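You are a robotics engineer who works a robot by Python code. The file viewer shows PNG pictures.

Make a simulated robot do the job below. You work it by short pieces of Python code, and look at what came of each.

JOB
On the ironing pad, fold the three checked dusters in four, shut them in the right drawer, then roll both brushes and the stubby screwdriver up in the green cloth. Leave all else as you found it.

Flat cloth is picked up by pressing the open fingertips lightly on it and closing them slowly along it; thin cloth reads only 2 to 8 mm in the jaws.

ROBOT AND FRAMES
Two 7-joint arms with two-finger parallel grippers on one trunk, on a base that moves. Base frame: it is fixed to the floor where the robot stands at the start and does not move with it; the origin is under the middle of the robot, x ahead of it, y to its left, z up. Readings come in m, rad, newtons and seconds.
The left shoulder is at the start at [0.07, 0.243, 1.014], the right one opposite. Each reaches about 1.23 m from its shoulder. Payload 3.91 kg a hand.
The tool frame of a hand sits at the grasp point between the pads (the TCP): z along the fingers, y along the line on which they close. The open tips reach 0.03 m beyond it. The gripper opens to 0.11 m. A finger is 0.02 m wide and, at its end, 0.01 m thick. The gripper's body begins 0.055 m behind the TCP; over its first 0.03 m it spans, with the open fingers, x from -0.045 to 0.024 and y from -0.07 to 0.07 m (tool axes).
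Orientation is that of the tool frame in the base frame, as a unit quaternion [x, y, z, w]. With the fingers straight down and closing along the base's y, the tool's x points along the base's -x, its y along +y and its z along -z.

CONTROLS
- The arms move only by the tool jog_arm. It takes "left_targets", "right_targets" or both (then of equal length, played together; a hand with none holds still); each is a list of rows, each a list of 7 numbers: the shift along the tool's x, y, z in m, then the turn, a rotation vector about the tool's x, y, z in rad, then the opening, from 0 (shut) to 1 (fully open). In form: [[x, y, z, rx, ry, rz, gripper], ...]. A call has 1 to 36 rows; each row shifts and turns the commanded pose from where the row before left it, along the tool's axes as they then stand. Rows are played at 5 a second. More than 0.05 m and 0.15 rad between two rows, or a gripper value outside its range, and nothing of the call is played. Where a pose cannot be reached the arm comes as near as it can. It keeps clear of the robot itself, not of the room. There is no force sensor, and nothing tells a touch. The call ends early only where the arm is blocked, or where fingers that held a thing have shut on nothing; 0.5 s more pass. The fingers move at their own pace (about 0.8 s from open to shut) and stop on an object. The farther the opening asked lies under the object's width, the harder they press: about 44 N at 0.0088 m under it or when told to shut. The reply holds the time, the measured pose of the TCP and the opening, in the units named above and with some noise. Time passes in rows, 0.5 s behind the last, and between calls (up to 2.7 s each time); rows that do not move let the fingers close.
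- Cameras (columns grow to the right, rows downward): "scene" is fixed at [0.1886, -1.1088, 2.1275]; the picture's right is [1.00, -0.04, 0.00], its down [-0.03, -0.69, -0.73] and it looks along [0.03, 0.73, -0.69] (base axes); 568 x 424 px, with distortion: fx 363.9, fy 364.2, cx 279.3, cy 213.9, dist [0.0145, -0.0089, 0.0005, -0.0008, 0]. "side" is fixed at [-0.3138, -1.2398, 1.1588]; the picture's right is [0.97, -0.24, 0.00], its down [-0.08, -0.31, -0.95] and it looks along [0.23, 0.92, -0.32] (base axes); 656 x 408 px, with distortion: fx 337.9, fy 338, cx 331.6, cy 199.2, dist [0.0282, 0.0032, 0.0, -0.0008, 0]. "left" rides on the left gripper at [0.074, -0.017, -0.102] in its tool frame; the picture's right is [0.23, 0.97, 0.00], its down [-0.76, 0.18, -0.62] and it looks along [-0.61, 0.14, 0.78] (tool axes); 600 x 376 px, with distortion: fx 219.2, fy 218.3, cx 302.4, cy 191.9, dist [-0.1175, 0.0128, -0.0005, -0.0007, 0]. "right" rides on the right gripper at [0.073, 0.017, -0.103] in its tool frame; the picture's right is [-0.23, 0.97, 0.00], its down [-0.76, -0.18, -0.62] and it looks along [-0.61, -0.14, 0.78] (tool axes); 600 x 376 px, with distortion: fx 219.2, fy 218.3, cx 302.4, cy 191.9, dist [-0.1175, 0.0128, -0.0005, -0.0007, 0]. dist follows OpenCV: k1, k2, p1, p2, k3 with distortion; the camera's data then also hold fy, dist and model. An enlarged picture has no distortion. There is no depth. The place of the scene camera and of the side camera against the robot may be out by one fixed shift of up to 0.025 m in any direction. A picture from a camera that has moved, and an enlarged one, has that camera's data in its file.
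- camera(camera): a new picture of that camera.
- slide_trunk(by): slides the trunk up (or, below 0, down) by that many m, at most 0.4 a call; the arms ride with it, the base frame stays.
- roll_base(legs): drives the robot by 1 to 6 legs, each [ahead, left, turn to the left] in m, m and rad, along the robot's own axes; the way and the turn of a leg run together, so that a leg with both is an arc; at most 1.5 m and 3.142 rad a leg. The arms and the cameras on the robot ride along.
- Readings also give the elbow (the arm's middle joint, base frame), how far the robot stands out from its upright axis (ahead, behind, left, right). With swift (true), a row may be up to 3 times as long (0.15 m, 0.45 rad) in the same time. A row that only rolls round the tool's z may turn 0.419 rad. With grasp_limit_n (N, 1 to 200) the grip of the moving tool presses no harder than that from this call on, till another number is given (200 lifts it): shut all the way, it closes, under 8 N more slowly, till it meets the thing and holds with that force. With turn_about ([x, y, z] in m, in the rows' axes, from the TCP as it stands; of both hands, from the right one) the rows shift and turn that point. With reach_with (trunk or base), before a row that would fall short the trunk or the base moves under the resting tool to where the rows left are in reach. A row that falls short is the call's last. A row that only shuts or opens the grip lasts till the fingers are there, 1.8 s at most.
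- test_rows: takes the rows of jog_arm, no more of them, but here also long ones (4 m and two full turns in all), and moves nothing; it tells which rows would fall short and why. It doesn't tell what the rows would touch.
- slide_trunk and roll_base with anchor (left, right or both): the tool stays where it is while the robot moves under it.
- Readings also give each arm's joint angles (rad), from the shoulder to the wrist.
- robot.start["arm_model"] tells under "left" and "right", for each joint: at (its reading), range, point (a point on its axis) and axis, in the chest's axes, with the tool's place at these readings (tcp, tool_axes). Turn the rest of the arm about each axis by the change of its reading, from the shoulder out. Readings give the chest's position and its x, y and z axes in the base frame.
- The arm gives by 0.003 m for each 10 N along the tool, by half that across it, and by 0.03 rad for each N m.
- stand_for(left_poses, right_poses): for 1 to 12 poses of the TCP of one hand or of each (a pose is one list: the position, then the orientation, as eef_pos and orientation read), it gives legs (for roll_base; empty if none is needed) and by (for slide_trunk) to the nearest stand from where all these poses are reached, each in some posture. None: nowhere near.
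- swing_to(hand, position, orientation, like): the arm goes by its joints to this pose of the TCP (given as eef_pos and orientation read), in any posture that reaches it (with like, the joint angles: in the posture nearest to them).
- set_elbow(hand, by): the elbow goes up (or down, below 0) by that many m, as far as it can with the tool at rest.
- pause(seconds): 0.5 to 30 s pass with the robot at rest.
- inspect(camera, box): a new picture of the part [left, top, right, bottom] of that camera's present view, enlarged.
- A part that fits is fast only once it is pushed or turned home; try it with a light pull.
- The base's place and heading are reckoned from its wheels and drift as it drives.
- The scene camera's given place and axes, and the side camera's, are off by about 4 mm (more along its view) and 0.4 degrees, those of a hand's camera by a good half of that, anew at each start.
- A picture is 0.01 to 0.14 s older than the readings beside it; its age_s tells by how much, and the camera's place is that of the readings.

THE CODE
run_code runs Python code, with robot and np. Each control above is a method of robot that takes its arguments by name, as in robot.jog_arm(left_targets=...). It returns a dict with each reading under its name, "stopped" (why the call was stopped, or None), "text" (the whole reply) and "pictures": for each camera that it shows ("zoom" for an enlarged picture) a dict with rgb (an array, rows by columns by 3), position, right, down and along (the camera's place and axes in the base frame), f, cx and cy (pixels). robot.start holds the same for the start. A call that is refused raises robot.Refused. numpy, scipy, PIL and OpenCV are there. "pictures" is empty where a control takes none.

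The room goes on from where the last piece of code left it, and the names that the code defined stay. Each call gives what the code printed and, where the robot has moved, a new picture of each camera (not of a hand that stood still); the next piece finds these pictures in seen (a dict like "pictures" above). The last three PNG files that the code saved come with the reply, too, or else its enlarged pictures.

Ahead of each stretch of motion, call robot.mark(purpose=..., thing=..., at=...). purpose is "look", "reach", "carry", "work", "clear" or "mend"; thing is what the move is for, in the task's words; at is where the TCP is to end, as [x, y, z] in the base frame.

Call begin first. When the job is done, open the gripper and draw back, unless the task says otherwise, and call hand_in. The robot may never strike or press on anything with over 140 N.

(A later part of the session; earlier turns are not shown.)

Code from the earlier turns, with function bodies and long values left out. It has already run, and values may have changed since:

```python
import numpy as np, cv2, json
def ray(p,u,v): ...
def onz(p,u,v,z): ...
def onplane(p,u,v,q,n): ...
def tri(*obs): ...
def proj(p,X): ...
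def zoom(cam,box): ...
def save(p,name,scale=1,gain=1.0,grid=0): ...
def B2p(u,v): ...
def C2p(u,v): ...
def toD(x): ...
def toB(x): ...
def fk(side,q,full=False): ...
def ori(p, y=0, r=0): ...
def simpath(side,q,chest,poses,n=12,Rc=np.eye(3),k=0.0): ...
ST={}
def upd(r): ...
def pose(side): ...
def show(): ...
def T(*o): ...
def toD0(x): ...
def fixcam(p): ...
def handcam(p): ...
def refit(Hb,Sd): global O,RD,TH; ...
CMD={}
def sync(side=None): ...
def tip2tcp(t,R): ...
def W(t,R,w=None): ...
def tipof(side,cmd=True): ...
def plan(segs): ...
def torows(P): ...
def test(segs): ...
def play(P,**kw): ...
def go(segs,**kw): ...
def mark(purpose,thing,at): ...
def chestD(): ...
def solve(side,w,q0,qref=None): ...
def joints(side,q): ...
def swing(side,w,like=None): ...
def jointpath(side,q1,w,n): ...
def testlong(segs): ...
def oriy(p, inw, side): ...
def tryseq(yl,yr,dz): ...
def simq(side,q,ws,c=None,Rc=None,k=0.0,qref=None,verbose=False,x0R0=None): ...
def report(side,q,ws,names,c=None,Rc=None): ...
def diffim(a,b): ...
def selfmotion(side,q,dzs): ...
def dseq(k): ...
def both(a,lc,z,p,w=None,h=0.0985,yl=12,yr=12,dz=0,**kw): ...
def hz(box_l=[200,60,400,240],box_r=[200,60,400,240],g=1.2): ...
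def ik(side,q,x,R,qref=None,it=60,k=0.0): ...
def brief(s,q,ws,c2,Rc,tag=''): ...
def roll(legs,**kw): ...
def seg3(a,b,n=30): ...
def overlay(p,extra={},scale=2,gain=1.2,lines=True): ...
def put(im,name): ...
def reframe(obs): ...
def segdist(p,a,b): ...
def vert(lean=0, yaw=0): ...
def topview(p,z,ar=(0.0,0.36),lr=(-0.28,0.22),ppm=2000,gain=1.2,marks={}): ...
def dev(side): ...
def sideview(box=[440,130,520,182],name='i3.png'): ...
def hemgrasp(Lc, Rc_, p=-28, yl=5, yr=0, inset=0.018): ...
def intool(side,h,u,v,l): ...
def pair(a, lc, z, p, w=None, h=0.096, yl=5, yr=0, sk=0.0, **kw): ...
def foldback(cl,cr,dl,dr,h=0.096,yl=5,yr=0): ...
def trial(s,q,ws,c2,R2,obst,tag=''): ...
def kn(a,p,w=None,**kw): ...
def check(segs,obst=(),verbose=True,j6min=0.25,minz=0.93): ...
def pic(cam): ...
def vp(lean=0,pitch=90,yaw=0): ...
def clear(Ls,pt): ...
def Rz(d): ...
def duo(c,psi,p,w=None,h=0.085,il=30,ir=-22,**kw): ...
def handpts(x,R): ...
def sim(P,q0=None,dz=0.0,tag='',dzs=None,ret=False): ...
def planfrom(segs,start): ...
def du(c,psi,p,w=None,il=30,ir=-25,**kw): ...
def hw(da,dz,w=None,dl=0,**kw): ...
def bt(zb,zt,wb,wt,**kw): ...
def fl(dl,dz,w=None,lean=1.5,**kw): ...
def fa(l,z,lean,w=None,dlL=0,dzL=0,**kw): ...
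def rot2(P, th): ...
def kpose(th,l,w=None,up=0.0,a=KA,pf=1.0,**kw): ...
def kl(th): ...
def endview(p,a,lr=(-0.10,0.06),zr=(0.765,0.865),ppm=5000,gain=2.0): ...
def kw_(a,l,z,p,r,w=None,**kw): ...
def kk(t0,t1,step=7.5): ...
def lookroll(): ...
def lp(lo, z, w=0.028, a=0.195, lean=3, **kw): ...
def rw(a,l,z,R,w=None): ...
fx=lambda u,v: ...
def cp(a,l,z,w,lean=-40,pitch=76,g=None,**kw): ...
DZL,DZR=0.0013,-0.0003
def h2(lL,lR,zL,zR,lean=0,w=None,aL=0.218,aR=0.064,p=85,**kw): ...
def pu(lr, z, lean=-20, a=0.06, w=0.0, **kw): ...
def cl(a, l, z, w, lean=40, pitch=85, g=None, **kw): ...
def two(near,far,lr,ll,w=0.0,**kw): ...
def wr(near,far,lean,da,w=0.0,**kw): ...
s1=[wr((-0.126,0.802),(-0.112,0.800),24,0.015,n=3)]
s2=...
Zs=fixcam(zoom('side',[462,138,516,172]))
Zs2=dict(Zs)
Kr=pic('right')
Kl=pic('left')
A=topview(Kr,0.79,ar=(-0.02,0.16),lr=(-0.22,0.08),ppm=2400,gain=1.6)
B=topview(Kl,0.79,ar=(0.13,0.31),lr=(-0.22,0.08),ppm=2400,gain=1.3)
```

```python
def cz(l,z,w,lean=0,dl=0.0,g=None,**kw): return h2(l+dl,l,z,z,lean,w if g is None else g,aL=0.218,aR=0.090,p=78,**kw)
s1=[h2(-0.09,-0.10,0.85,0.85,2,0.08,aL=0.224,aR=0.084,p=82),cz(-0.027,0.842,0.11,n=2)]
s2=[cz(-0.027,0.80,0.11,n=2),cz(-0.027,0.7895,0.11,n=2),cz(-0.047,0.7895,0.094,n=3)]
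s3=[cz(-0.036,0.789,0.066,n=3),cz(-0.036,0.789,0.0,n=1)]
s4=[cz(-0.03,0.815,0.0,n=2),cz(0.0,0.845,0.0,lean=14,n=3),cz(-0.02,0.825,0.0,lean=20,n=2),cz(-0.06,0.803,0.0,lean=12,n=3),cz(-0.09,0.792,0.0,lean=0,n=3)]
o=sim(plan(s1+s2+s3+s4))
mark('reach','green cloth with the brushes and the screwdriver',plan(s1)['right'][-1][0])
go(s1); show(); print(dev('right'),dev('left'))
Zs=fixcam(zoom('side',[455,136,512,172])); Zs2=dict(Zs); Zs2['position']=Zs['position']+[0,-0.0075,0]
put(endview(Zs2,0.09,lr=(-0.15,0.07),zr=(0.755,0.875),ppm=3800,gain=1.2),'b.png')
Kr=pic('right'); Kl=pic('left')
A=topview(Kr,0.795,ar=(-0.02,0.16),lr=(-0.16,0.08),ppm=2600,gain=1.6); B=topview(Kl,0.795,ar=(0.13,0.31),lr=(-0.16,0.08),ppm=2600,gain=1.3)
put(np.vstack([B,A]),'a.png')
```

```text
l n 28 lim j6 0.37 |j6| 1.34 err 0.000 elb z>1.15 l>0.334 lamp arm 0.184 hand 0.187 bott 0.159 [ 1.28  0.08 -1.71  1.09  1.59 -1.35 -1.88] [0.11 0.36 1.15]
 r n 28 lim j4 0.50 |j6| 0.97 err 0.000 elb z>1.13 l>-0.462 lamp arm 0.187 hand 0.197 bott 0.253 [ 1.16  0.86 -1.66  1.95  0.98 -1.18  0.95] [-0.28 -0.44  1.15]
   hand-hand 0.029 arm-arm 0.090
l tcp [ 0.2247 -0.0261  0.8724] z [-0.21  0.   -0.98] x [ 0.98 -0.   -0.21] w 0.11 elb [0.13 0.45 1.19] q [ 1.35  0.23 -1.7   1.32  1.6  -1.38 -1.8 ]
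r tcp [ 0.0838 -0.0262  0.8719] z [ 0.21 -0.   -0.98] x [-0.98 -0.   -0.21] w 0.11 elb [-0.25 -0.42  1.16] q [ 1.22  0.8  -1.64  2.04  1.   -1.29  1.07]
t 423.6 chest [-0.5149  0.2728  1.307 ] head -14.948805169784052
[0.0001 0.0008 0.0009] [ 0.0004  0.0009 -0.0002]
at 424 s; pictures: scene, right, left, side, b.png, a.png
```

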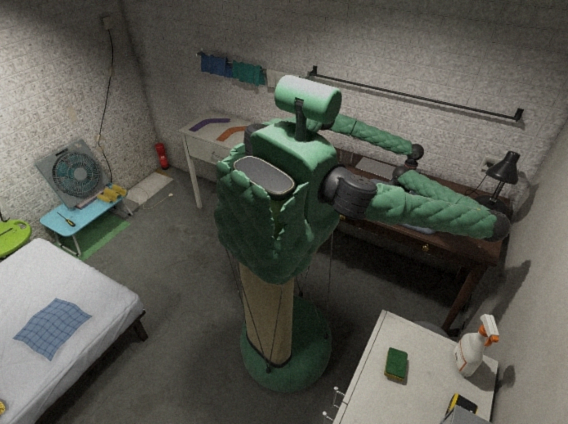

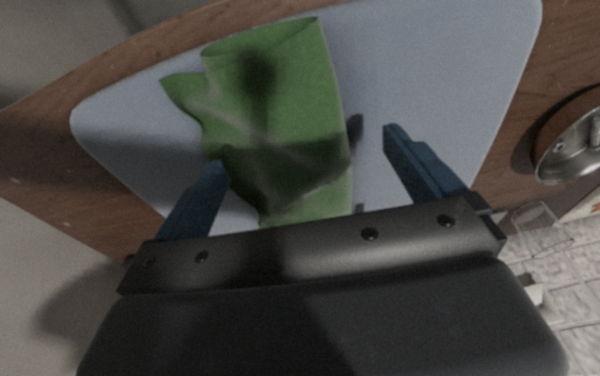

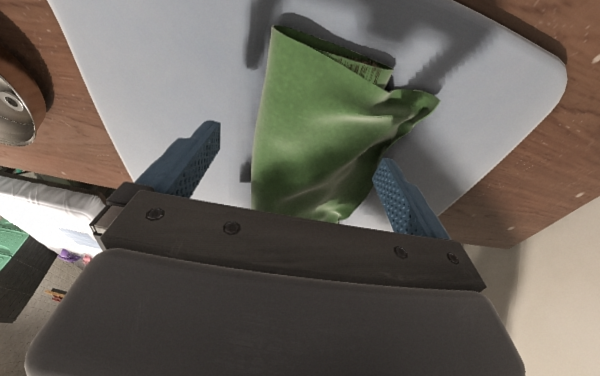

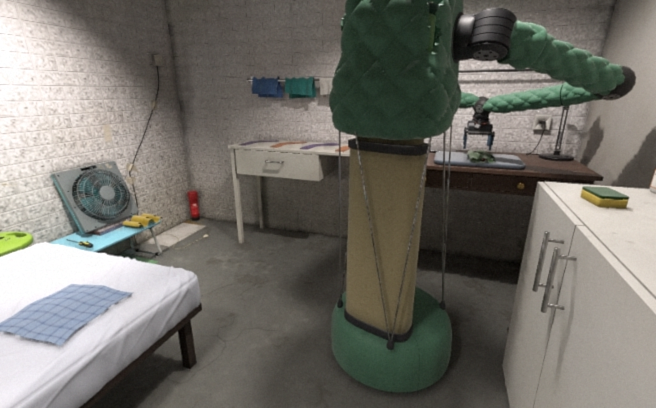

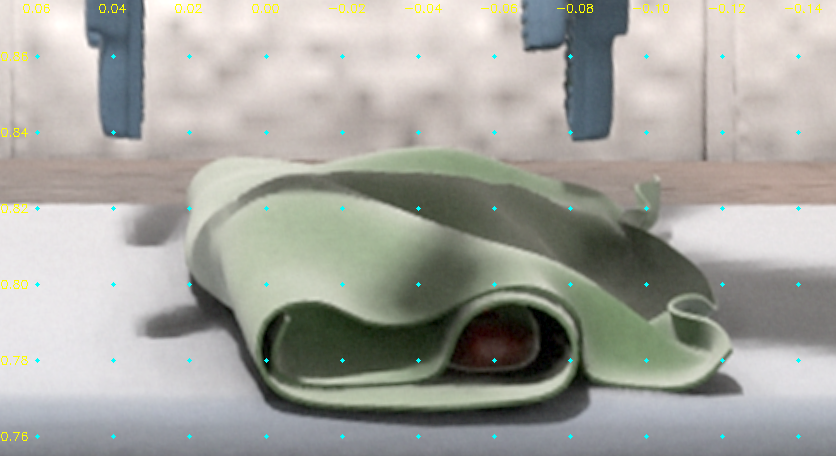

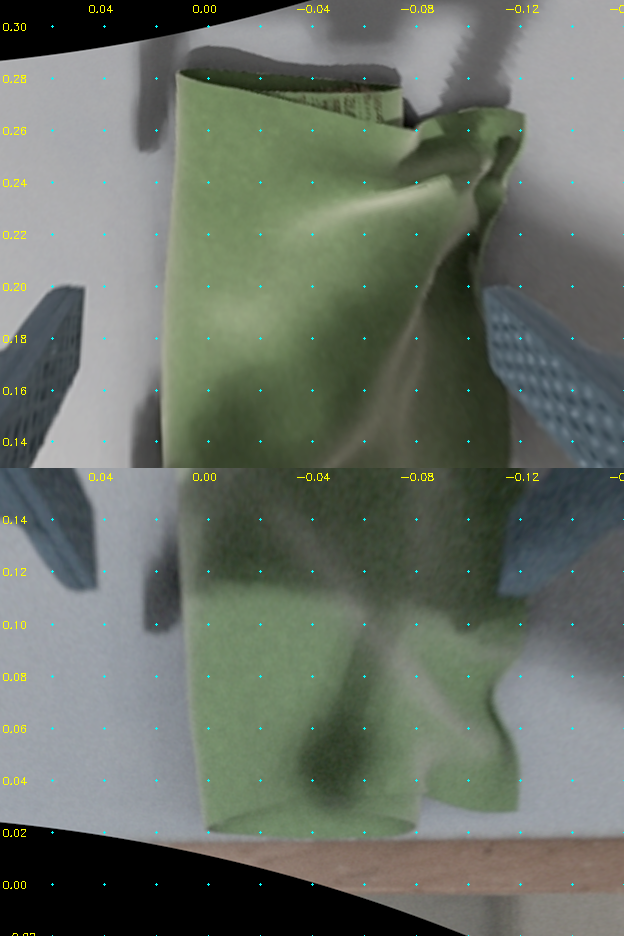

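```python
s2=[cz(-0.033,0.806,0.11,n=2),cz(-0.033,0.7895,0.11,n=2),cz(-0.048,0.7895,0.096,n=3)]
s3=[cz(-0.038,0.7888,0.068,n=4),cz(-0.038,0.7888,0.0,n=1)]
mark('reach','green cloth with the brushes and the screwdriver',plan(s2+s3)['right'][-1][0])
go(s2+s3,grasp_limit_n=10); show(); print(dev('right'),dev('left'))
def look3(a=0.09,lr=(-0.15,0.07)):
    Zs=fixcam(zoom('side',[455,136,512,172])); Zs2=dict(Zs); Zs2['position']=Zs['position']+[0,-0.0075,0]
    put(endview(Zs2,a,lr=lr,zr=(0.755,0.885),ppm=3800,gain=1.2),'b.png')
    put(zoom('left',[150,20,460,230])['rgb'],'c.png')
    Z=zoom('right',[140,20,450,230]); put((255*np.clip(Z['rgb']/255*1.5,0,1)**0.8).astype(np.uint8)[::-1,::-1],'a.png')
look3()
```

```text
l tcp [ 0.225  -0.0369  0.8192] z [-0.21  0.   -0.98] x [ 0.98  0.01 -0.21] w 0.0698 elb [0.12 0.43 1.16] q [ 1.29  0.19 -1.71  1.24  1.57 -1.35 -1.83]
r tcp [ 0.0843 -0.0378  0.8186] z [ 0.21  0.   -0.98] x [-0.98 -0.   -0.21] w 0.053 elb [-0.26 -0.42  1.14] q [ 1.16  0.8  -1.67  1.98  0.95 -1.22  1.04]
t 429.5 chest [-0.5153  0.2728  1.3074] head -14.948805169784052
[0.0006 0.0002 0.0008] [ 0.0007  0.0011 -0.0002]
at 430 s; pictures: scene, right, left, side, b.png, c.png, a.png
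```

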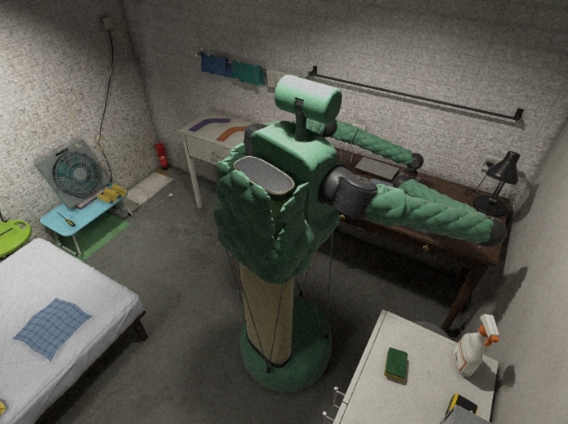

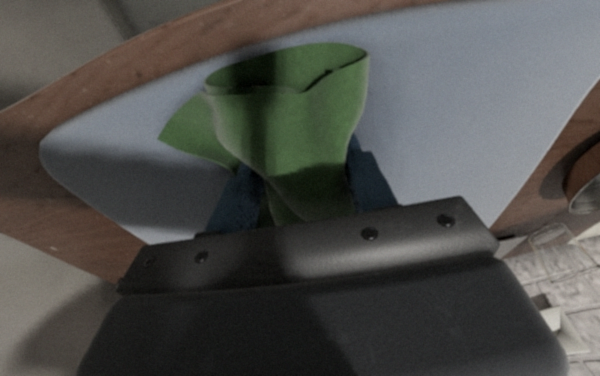

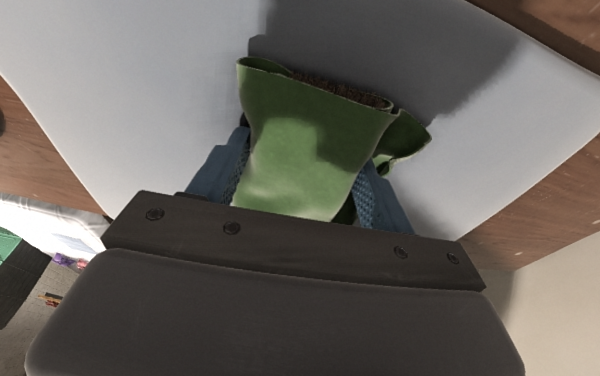

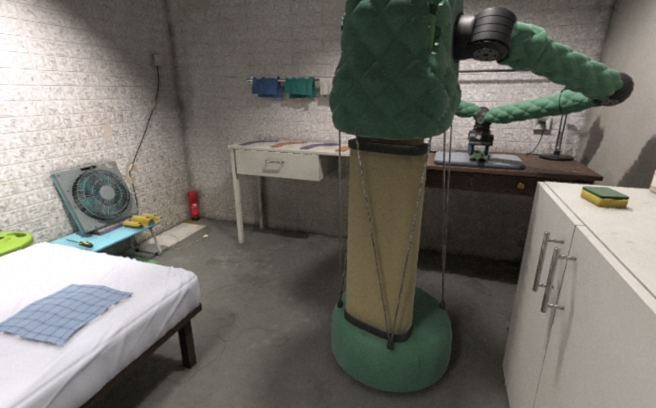

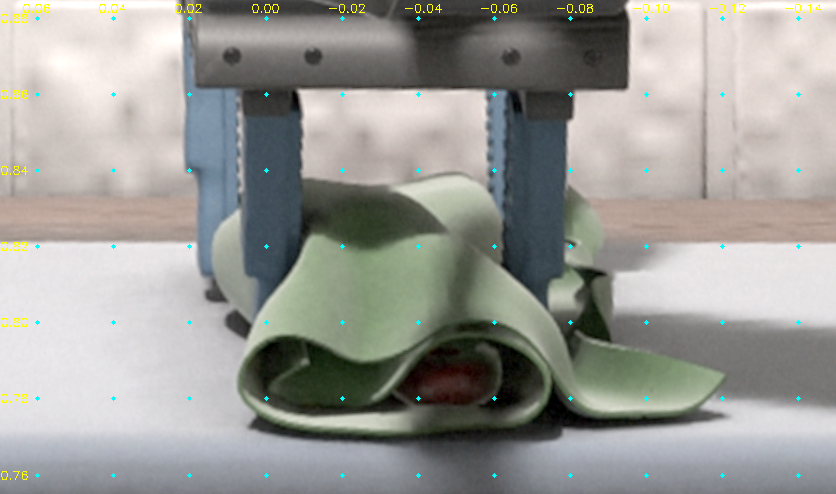

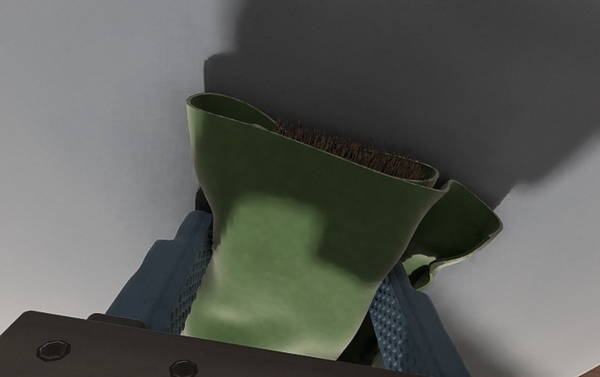

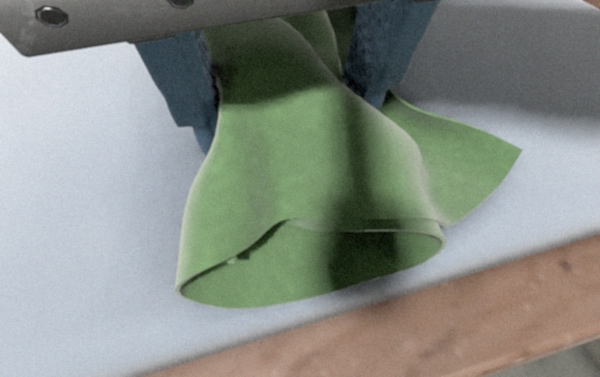

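```python
s4=[cz(-0.034,0.808,0.0,n=2),cz(-0.015,0.835,0.0,lean=12,n=2),cz(0.005,0.842,0.0,lean=22,n=2)]
o=sim(plan(s4))
mark('work','green cloth with the brushes and the screwdriver',plan(s4)['right'][-1][0])
go(s4); show(); print(dev('right'),dev('left'))
look3(lr=(-0.12,0.10))
```

```text
l n 6 lim j6 0.33 |j6| 1.35 err 0.000 elb z>1.16 l>0.379 lamp arm 0.241 hand 0.245 bott 0.163 [ 1.39  0.11 -1.81  1.17  1.62 -1.67 -1.76] [0.12 0.38 1.2 ]
 r n 6 lim j4 0.52 |j6| 0.97 err 0.000 elb z>1.14 l>-0.438 lamp arm 0.232 hand 0.272 bott 0.267 [ 1.12  0.86 -1.55  1.99  1.24 -0.97  0.91] [-0.29 -0.44  1.14]
   hand-hand 0.036 arm-arm 0.111
STOPPED: stopped in row 6 (left hand): the held thing left the tool; the commanded pose is now the measured one
time: 431.3
left_eef_pos: [0.913, 0.4145, 0.8683]
left_orientation: [0.859, 0.474, -0.17, -0.097]
left_grip_width: 0.0525
left_joint angles: [1.391, 0.134, -1.798, 1.215, 1.621, -1.634, -1.751]
left_elbow: [0.522, 0.558, 1.203]
right_eef_pos: [0.8352, 0.2973, 0.8681]
right_orientation: [-0.444, 0.874, 0.196, 0.014]
right_grip_width: 0.0407
right_joint angles: [1.136, 0.864, -1.564, 2.012, 1.197, -1.009, 0.946]
right_elbow: [0.978, -0.25, 1.149]
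left joints allow a turn about the tool's z of: [1.222, -4.712]
right joints allow a turn about the tool's z of: [2.094, -4.014]
trunk travel left (down, up): [-0.753, 0.187]
robot x, y, heading: [0.2515, -0.0447, 0.714]
stands out: [0.92, 0.27, 0.37, 0.71]
chest position: [0.2647, -0.0401, 1.307]
chest axes: [[0.7547, 0.6559, -0.0106], [-0.656, 0.7548, 0.0027], [0.0098, 0.0049, 0.9999]]
stopped in row 6 (left hand): the held thing left the tool; the commanded pose is now the measured one
left off [ 0.0008 -0.0034 -0.0022] [-0.0503  0.0036 -0.0012]
right off [ 0.0006 -0.0047 -0.0008] [-0.0473 -0.0024  0.0004]
time: 431.3
left_eef_pos: [0.913, 0.4145, 0.8683]
left_orientation: [0.859, 0.474, -0.17, -0.097]
left_grip_width: 0.0525
left_joint angles: [1.391, 0.134, -1.798, 1.215, 1.621, -1.634, -1.751]
left_elbow: [0.522, 0.558, 1.203]
right_eef_pos: [0.8352, 0.2973, 0.8681]
right_orientation: [-0.444, 0.874, 0.196, 0.014]
right_grip_width: 0.0407
right_joint angles: [1.136, 0.864, -1.564, 2.012, 1.197, -1.009, 0.946]
right_elbow: [0.978, -0.25, 1.149]
left joints allow a turn about the tool's z of: [1.222, -4.712]
right joints allow a turn about the tool's z of: [2.094, -4.014]
trunk travel left (down, up): [-0.753, 0.187]
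robot x, y, heading: [0.2515, -0.0447, 0.714]
stands out: [0.92, 0.27, 0.37, 0.71]
chest position: [0.2647, -0.0401, 1.307]
chest axes: [[0.7547, 0.6559, -0.0106], [-0.656, 0.7548, 0.0027], [0.0098, 0.0049, 0.9999]]
stopped in row 6 (left hand): the held thing left the tool; the commanded pose is now the measured one
Traceback (most recent call last):
  File "code226", line 4, in <module>
    go(s4); show(); print(dev('right'),dev('left'))
    ~~^^^^
  File "code15", line 54, in go
    def go(segs,**kw): return play(plan(segs),**kw)
                              ~~~~^^^^^^^^^^^^^^^^^
  File "code15", line 52, in play
    print(r['text']); raise RuntimeError('move fell short')
                      ^^^^^^^^^^^^^^^^^^^^^^^^^^^^^^^^^^^^^
RuntimeError: move fell short
at 431 s; pictures: scene, right, left, side
```

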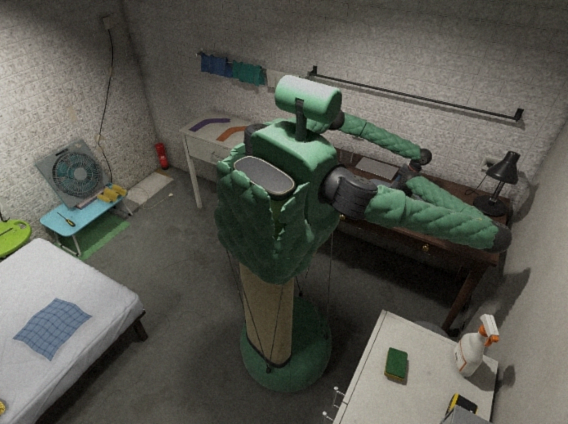

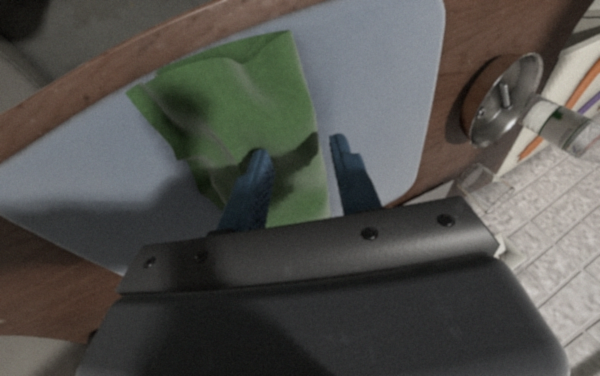

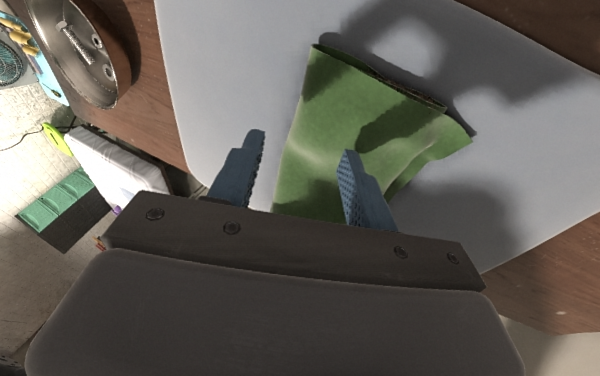

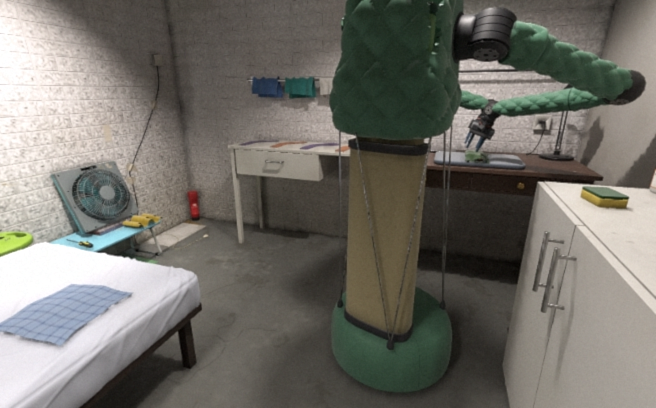

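```python
sync(); CMD['left'][2]=0.0; CMD['right'][2]=0.0
Zs=fixcam(zoom('side',[452,136,509,172])); Zs2=dict(Zs); Zs2['position']=Zs['position']+[0,-0.0075,0]
put(endview(Zs2,0.03,lr=(-0.14,0.08),zr=(0.765,0.875),ppm=3800,gain=1.2),'b.png')
Kr=pic('right'); Kl=pic('left')
A=topview(Kr,0.795,ar=(-0.02,0.16),lr=(-0.16,0.10),ppm=2600,gain=1.6); B=topview(Kl,0.795,ar=(0.13,0.31),lr=(-0.16,0.10),ppm=2600,gain=1.3)
put(np.vstack([B,A]),'a.png')
put(zoom('left',[280,20,490,170])['rgb'],'c.png')
```

```text
at 435 s; pictures: b.png, a.png, c.png
```

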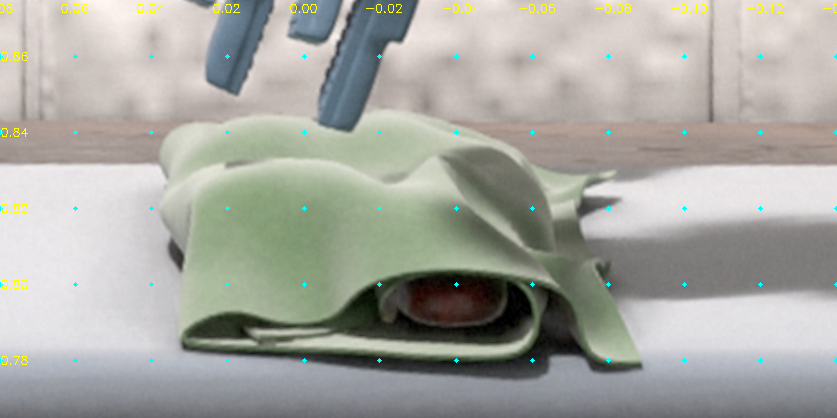

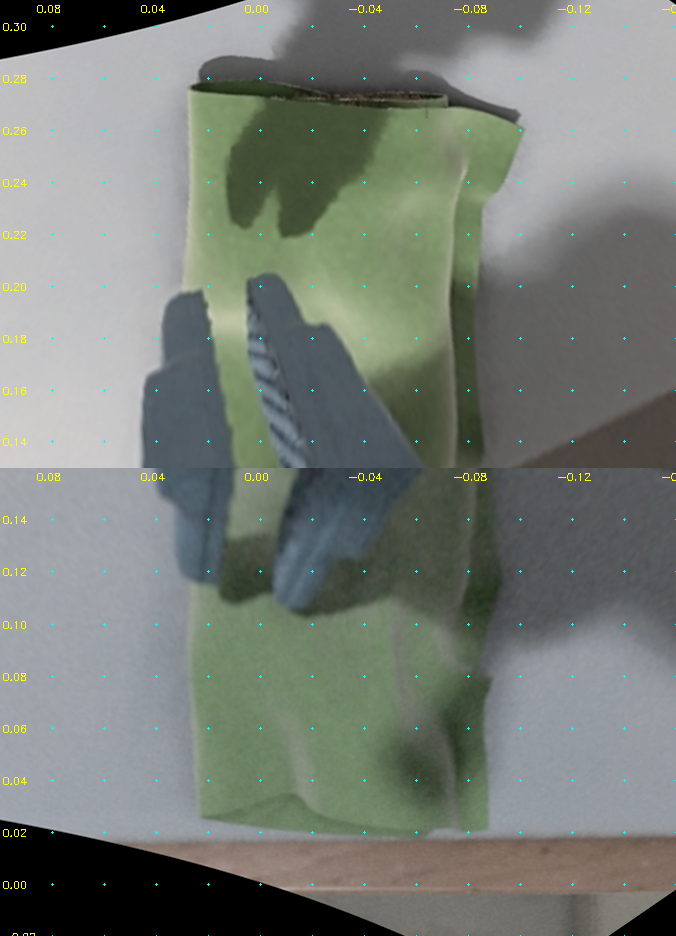

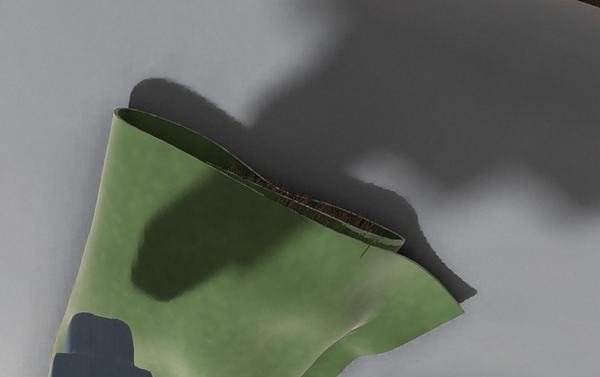

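```python
Zs=fixcam(zoom('side',[462,147,494,168])); put((255*np.clip(Zs['rgb']/255*1.5,0,1)**0.6).astype(np.uint8),'b.png')
Z=zoom('right',[110,20,350,240]); put((255*np.clip(Z['rgb']/255*1.7,0,1)**0.9).astype(np.uint8)[::-1,::-1],'a.png')
Sc=fixcam(zoom('scene',[370,180,430,225])); put((255*np.clip(Sc['rgb']/255*1.5,0,1)**0.8).astype(np.uint8),'c.png')
```

```text
at 435 s; pictures: b.png, a.png, c.png
```

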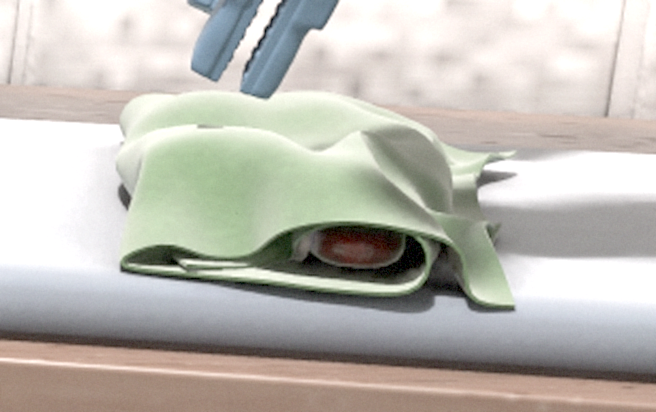

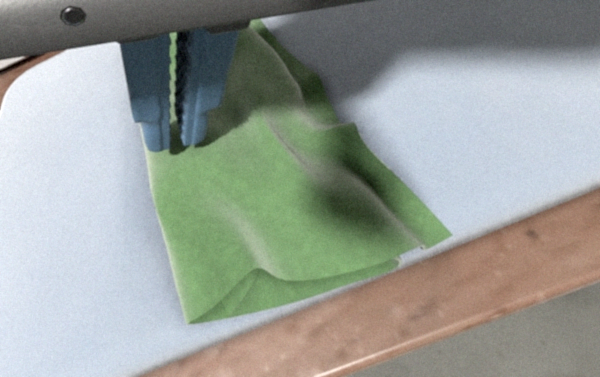

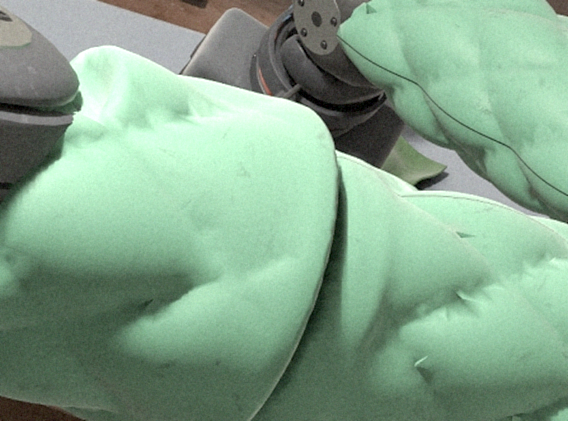

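```python
r=robot.pause(seconds=0.5); upd(r); sync(); CMD['left'][2]=0.0; CMD['right'][2]=0.0
def rr(near,far,lean,w,g=None,p=84,**kw):
    # near, far: inner tip edge of the right (lower) finger of the right and the left hand
    Rr=vp(lean,p,0); Rl=vp(-lean,p,180); g=w if g is None else g
    return dict(right=W(np.array(near)+[0,0,DZR]+w/2*Rr[:,1],Rr,g),left=W(np.array(far)+[0,0,DZL]-w/2*Rl[:,1],Rl,g),**kw)
segs=[rr((0.08,-0.07,0.845),(0.225,-0.07,0.845),22,0.016),rr((0.070,-0.106,0.806),(0.232,-0.108,0.806),25,0.024,n=3)]
P=plan(segs); o=sim(P)
mark('mend','green cloth',P['right'][-1][0])
go(segs,grasp_limit_n=40); show(); print(dev('right'),dev('left'))
Zs=fixcam(zoom('side',[468,143,504,168])); put((255*np.clip(Zs['rgb']/255*1.4,0,1)**0.7).astype(np.uint8),'b.png')
Zl=handcam(zoom('left',[170,50,400,220])); put(Zl['rgb'],'c.png')
Z=handcam(zoom('right',[210,50,440,220])); put((255*np.clip(Z['rgb']/255*1.5,0,1)**0.8).astype(np.uint8)[::-1,::-1],'a.png')
```

```text
l n 5 lim j2 0.25 |j6| 1.65 err 0.000 elb z>1.18 l>0.245 lamp arm 0.138 hand 0.142 bott 0.227 [ 1.34 -0.15 -1.86  0.8   1.55 -1.68 -1.86] [0.07 0.24 1.18]
 r n 5 lim j4 0.52 |j6| 0.96 err 0.000 elb z>1.15 l>-0.467 lamp arm 0.178 hand 0.185 bott 0.211 [ 1.09  0.98 -1.54  1.88  1.51 -0.96  0.58] [-0.34 -0.47  1.15]
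   hand-hand 0.029 arm-arm 0.084
l tcp [ 0.2355 -0.1082  0.8395] z [-0.1   0.41 -0.91] x [ 0.99  0.05 -0.09] w 0.024 elb [0.08 0.26 1.18] q [ 1.36 -0.13 -1.85  0.87  1.54 -1.67 -1.83]
r tcp [ 0.0666 -0.1069  0.838 ] z [ 0.1   0.41 -0.9 ] x [-0.99  0.04 -0.09] w 0.024 elb [-0.35 -0.46  1.16] q [ 1.09  0.99 -1.54  1.91  1.49 -0.97  0.61]
t 437.0 chest [-0.5159  0.2703  1.3065] head -14.948805169784052
[-0.0003  0.0008  0.0002] [0.0004 0.0015 0.0001]
at 437 s; pictures: scene, right, left, side, b.png, c.png, a.png
```

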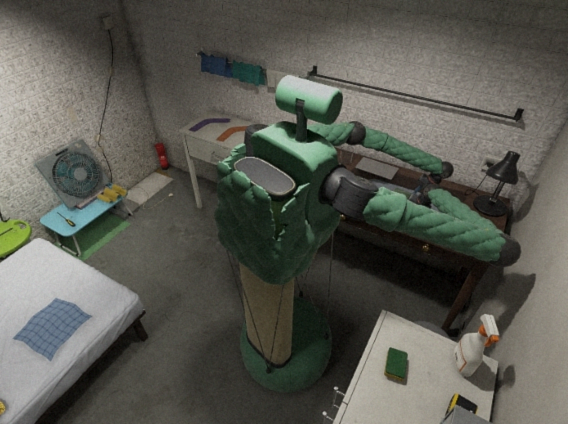

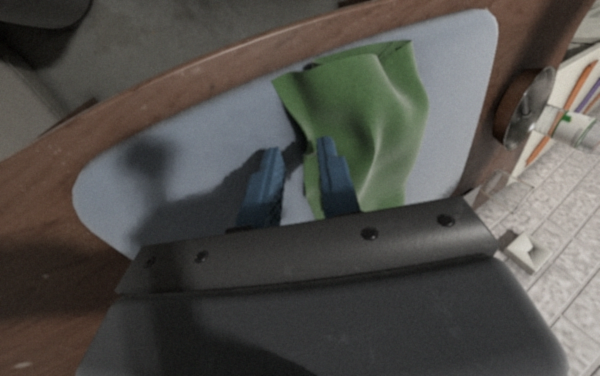

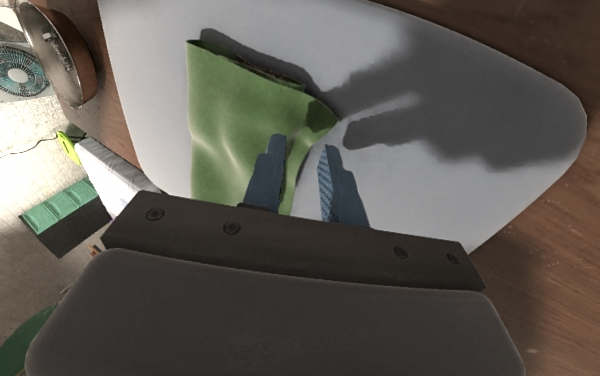

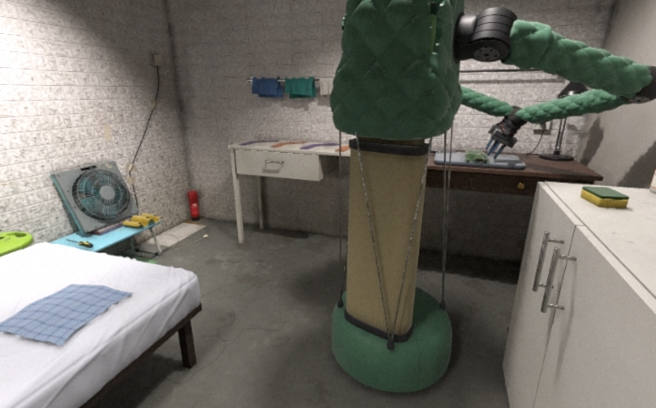

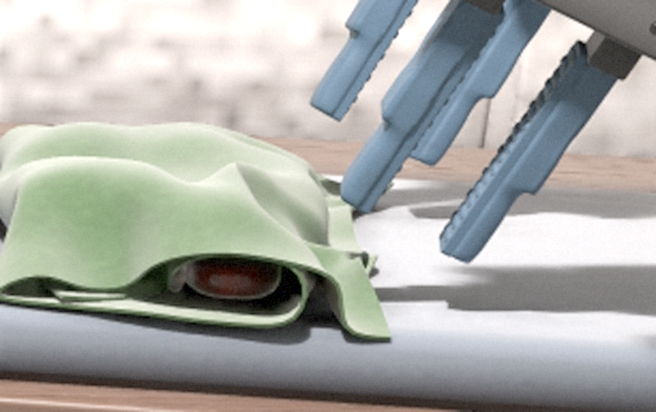

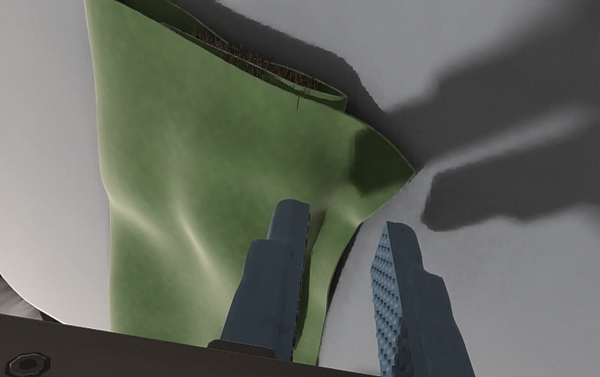

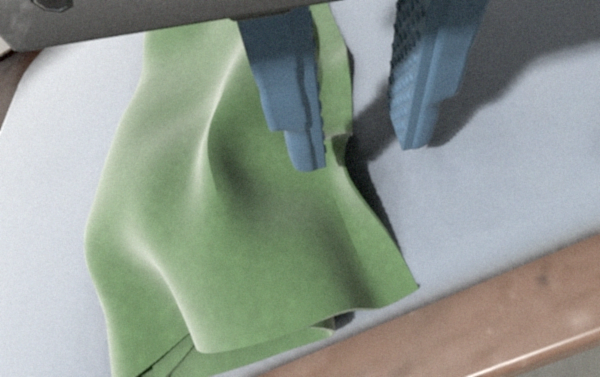

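```python
H_,W_=Z['rgb'].shape[:2]
Zs2=dict(Zs); Zs2['position']=Zs['position']+[0,-0.0075,0]
x,R=pose('right'); t=x+0.03*R[:,2]; w=ST['right_grip_width']
print(t-R[:,1]*w/2+0.01*R[:,0], tri((Z,*fx(403,148)),(Zs2,441,254)))
for nm,a_,b_ in (('kink',(345,136),(375,255)),('kink2',(337,165),(360,252)),('corner',(419,287),(391,340)),('infold',(333,325),(305,300))):
    print(nm,tri((Z,*fx(*a_)),(Zs2,*b_)))
for nm,uv in (('fcorner',(414,173)),('fkink',(362,224)),('h1',(338,265)),('h2',(327,300)),('ifold',(346,98))):
    print(nm,[np.round(onz(Zl,*uv,z),4) for z in (0.786,0.795)])
A=topview(Z,0.79,ar=(0.0,0.16),lr=(-0.13,0.0),ppm=3200,gain=1.6); B=topview(Zl,0.79,ar=(0.14,0.29),lr=(-0.13,0.0),ppm=3200,gain=1.3)
put(np.vstack([B,A]),'a.png')
```

```text
[ 0.0597 -0.105   0.8049] (array([ 0.0613, -0.1059,  0.8015]), [0.0017, 0.0017])
kink (array([ 0.079 , -0.0869,  0.797 ]), [0.0003, 0.0003])
kink2 (array([ 0.0675, -0.0814,  0.7996]), [0.0009, 0.0009])
corner (array([ 0.0254, -0.0905,  0.7791]), [0.002, 0.002])
infold (array([ 0.0217, -0.0629,  0.7907]), [0.0023, 0.0023])
fcorner [array([ 0.2566, -0.1041,  0.786 ]), array([ 0.2604, -0.1057,  0.795 ])]
fkink [array([ 0.2295, -0.0918,  0.786 ]), array([ 0.235 , -0.0942,  0.795 ])]
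h1 [array([ 0.2061, -0.0871,  0.786 ]), array([ 0.2131, -0.0898,  0.795 ])]
h2 [array([ 0.185 , -0.0868,  0.786 ]), array([ 0.1933, -0.0894,  0.795 ])]
ifold [array([ 0.2706, -0.0734,  0.786 ]), array([ 0.2736, -0.0769,  0.795 ])]
at 437 s; pictures: a.png
```

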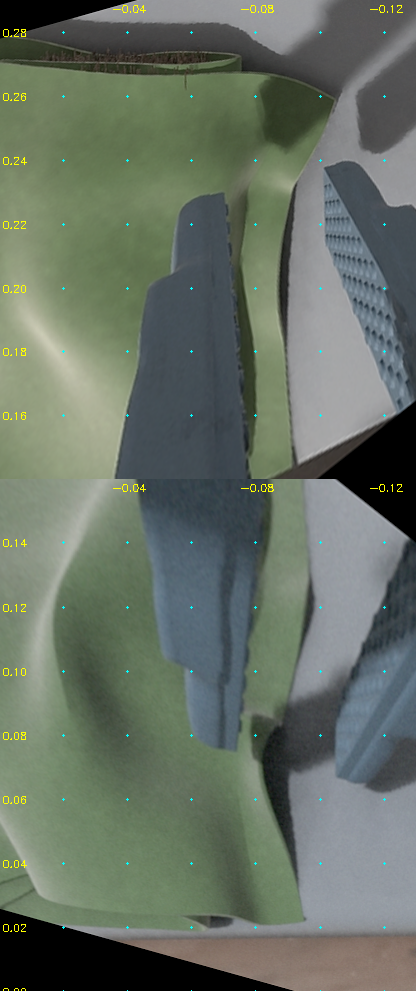

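```python
def r1(near,lean,w,g=None,**kw):
    d=rr(near,(0.23,-0.1,0.8),lean,w,g,**kw); d.pop('left'); return d
def l1(far,lean,w,g=None,**kw):
    d=rr((0.07,-0.1,0.8),far,lean,w,g,**kw); d.pop('right'); return d
segs=[r1((0.069,-0.098,0.7925),32,0.024,n=2),r1((0.069,-0.077,0.7928),32,0.022,n=3),r1((0.069,-0.076,0.7955),32,0.0,n=5),r1((0.069,-0.076,0.7955),32,0.0,n=1)]
P=plan(segs); P['left']=[list(CMD['left'])]*len(P['right']); o=sim(P)
mark('reach','green cloth',P['right'][-1][0])
go(segs); show(); print(dev('right'))
Zs=fixcam(zoom('side',[468,143,504,168])); put((255*np.clip(Zs['rgb']/255*1.4,0,1)**0.7).astype(np.uint8),'b.png')
Z=handcam(zoom('right',[210,50,440,220])); put((255*np.clip(Z['rgb']/255*1.5,0,1)**0.8).astype(np.uint8)[::-1,::-1],'a.png')
```

```text
r n 11 lim j4 0.65 |j6| 0.89 err 0.000 elb z>1.13 l>-0.468 lamp arm 0.178 hand 0.184 bott 0.201 [ 1.03  0.97 -1.52  1.85  1.62 -0.89  0.49] [-0.35 -0.46  1.13]
 l n 11 lim j2 0.25 |j6| 1.68 err 0.000 elb z>1.18 l>0.245 lamp arm 0.138 hand 0.142 bott 0.294 [ 1.34 -0.15 -1.85  0.81  1.54 -1.68 -1.86] [0.07 0.25 1.18]
   hand-hand 0.047 arm-arm 0.098
l tcp [ 0.235  -0.1091  0.8394] z [-0.1   0.41 -0.91] x [ 0.99  0.05 -0.09] w 0.024 elb [0.08 0.26 1.18] q [ 1.35 -0.13 -1.85  0.86  1.54 -1.67 -1.83]
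r tcp [ 0.0652 -0.092   0.8214] z [ 0.1   0.52 -0.85] x [-0.99  0.05 -0.09] w 0.002 elb [-0.35 -0.46  1.14] q [ 1.04  0.98 -1.52  1.87  1.6  -0.89  0.51]
t 439.3 chest [-0.516   0.2699  1.3074] head -14.948805169784052
[-0.0007 -0.0002  0.0009]
at 439 s; pictures: scene, right, side, b.png, a.png
```

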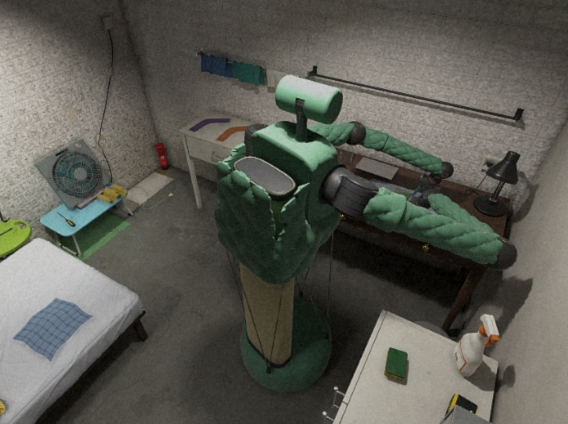

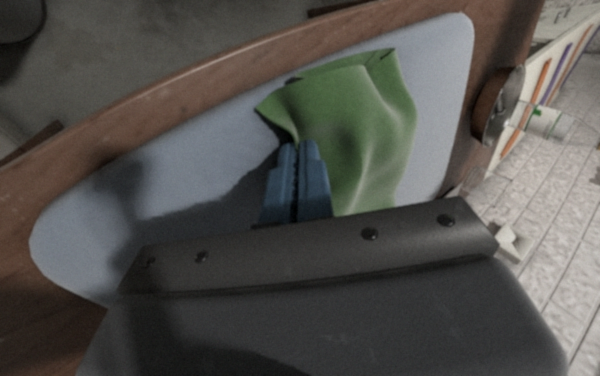

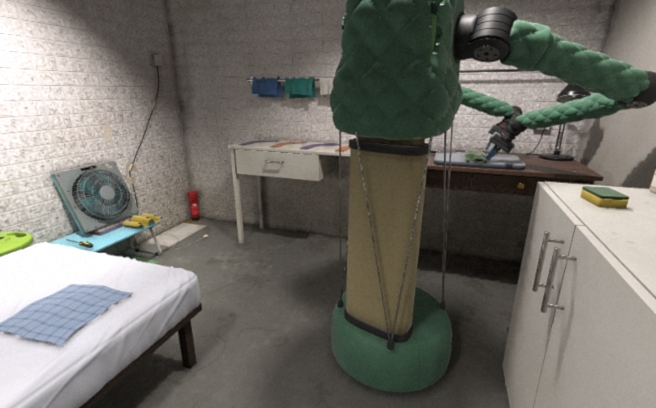

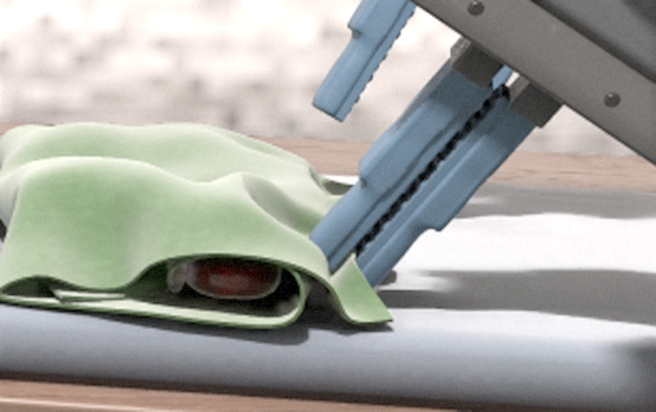

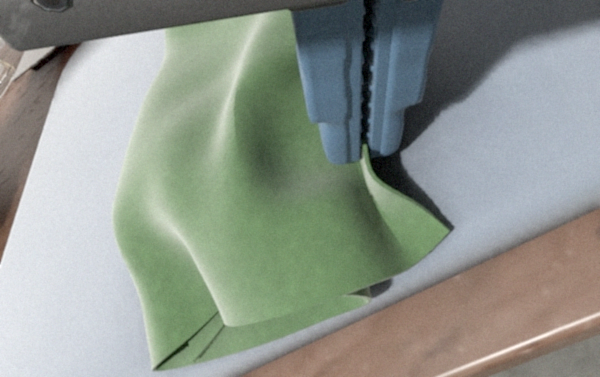

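```python
segs=[r1((0.069,-0.088,0.815),28,0.0,n=2),r1((0.066,-0.092,0.848),22,0.0,n=2)]
P=plan(segs); P['left']=[list(CMD['left'])]*len(P['right']); o=sim(P)
mark('work','green cloth',P['right'][-1][0])
go(segs); show(); print(dev('right'))
Zs=fixcam(zoom('side',[462,138,506,168])); put((255*np.clip(Zs['rgb']/255*1.4,0,1)**0.7).astype(np.uint8),'b.png')
Zl=handcam(zoom('left',[170,50,400,220])); put(Zl['rgb'],'c.png')
Z=handcam(zoom('right',[210,50,440,240])); put((255*np.clip(Z['rgb']/255*1.5,0,1)**0.8).astype(np.uint8)[::-1,::-1],'a.png')
```

```text
r n 4 lim j4 0.57 |j6| 0.91 err 0.000 elb z>1.14 l>-0.473 lamp arm 0.177 hand 0.184 bott 0.207 [ 1.14  0.99 -1.54  1.95  1.47 -1.03  0.66] [-0.34 -0.47  1.17]
 l n 4 lim j2 0.25 |j6| 1.68 err 0.000 elb z>1.18 l>0.245 lamp arm 0.138 hand 0.142 bott 0.294 [ 1.34 -0.15 -1.86  0.81  1.54 -1.68 -1.87] [0.07 0.25 1.18]
   hand-hand 0.047 arm-arm 0.092
l tcp [ 0.2351 -0.1091  0.8395] z [-0.1   0.41 -0.91] x [ 0.99  0.05 -0.09] w 0.024 elb [0.07 0.26 1.18] q [ 1.35 -0.13 -1.85  0.86  1.54 -1.67 -1.83]
r tcp [ 0.062  -0.1027  0.8763] z [ 0.1   0.37 -0.92] x [-0.99  0.04 -0.09] w 0.002 elb [-0.35 -0.47  1.18] q [ 1.15  1.   -1.55  1.97  1.46 -1.03  0.68]
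t 440.6 chest [-0.5159  0.2703  1.3073] head -14.948805169784052
[-0.0008  0.0005  0.0009]
at 441 s; pictures: scene, right, side, b.png, c.png, a.png
```

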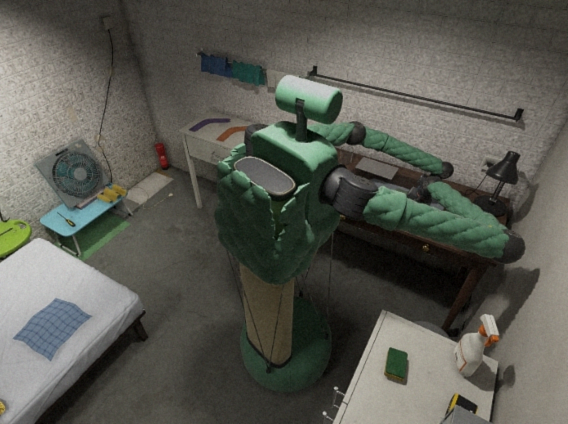

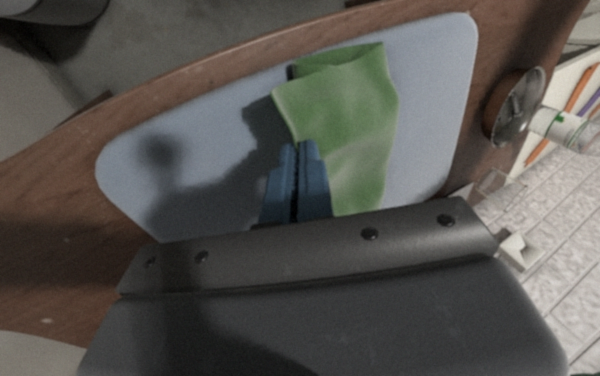

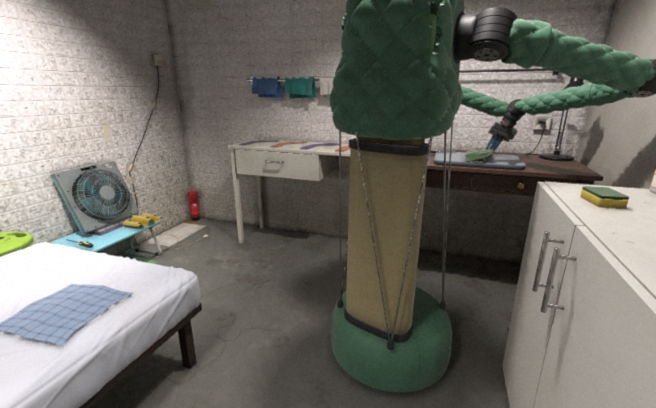

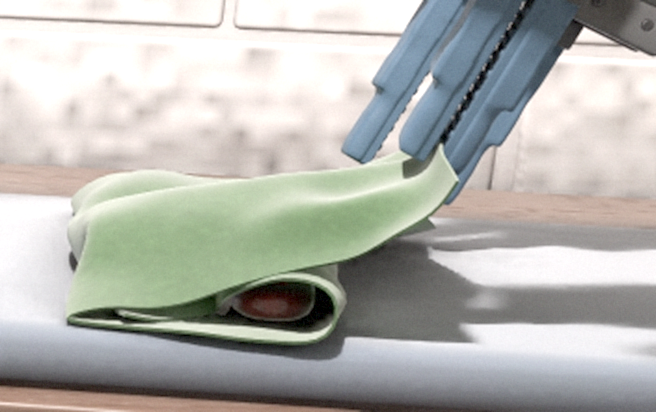

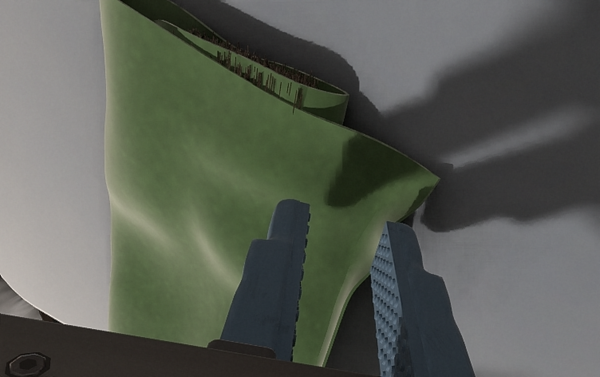

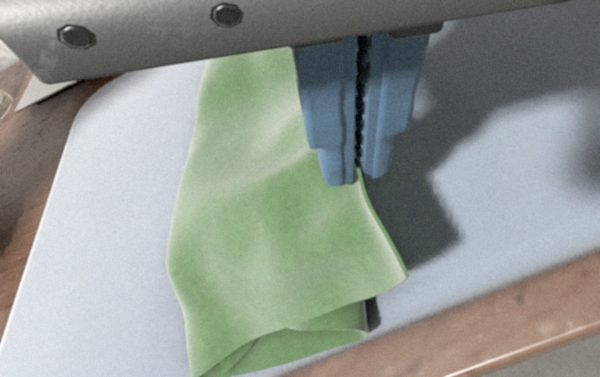

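```python
Zs2=dict(Zs); Zs2['position']=Zs['position']+[0,-0.0075,0]
print(tri((Zl,440,178),(Zs2,436,225)))
for nm,uv in (('fcorner',(440,178)),('fk',(402,218)),('h1',(365,275)),('h2',(345,310)),('h3',(326,362))):
    print(nm,[np.round(onz(Zl,*uv,z),3) for z in (0.786,0.796,0.806,0.816)])
print(Zl['position'])
Sc=fixcam(zoom('scene',[385,185,435,222])); put((255*np.clip(Sc['rgb']/255*1.5,0,1)**0.8).astype(np.uint8),'a.png')
Zs=fixcam(zoom('side',[482,146,500,160])); put((255*np.clip(Zs['rgb']/255*1.4,0,1)**0.7).astype(np.uint8),'b.png')
Z=handcam(zoom('right',[250,130,350,230])); put((255*np.clip(Z['rgb']/255*1.5,0,1)**0.8).astype(np.uint8)[::-1,::-1],'c.png')
```

```text
(array([ 0.259 , -0.1176,  0.7887]), [0.0031, 0.0031])
fcorner [array([ 0.258, -0.114,  0.786]), array([ 0.262, -0.115,  0.796]), array([ 0.267, -0.117,  0.806]), array([ 0.271, -0.118,  0.816])]
fk [array([ 0.239, -0.107,  0.786]), array([ 0.244, -0.109,  0.796]), array([ 0.25 , -0.11 ,  0.806]), array([ 0.255, -0.112,  0.816])]
h1 [array([ 0.207, -0.101,  0.786]), array([ 0.215, -0.103,  0.796]), array([ 0.223, -0.105,  0.806]), array([ 0.23 , -0.107,  0.816])]
h2 [array([ 0.184, -0.098,  0.786]), array([ 0.194, -0.1  ,  0.796]), array([ 0.203, -0.102,  0.806]), array([ 0.212, -0.104,  0.816])]
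h3 [array([ 0.146, -0.097,  0.786]), array([ 0.158, -0.099,  0.796]), array([ 0.169, -0.102,  0.806]), array([ 0.181, -0.104,  0.816])]
[ 0.3189 -0.1313  0.9324]
at 441 s; pictures: a.png, b.png, c.png
```

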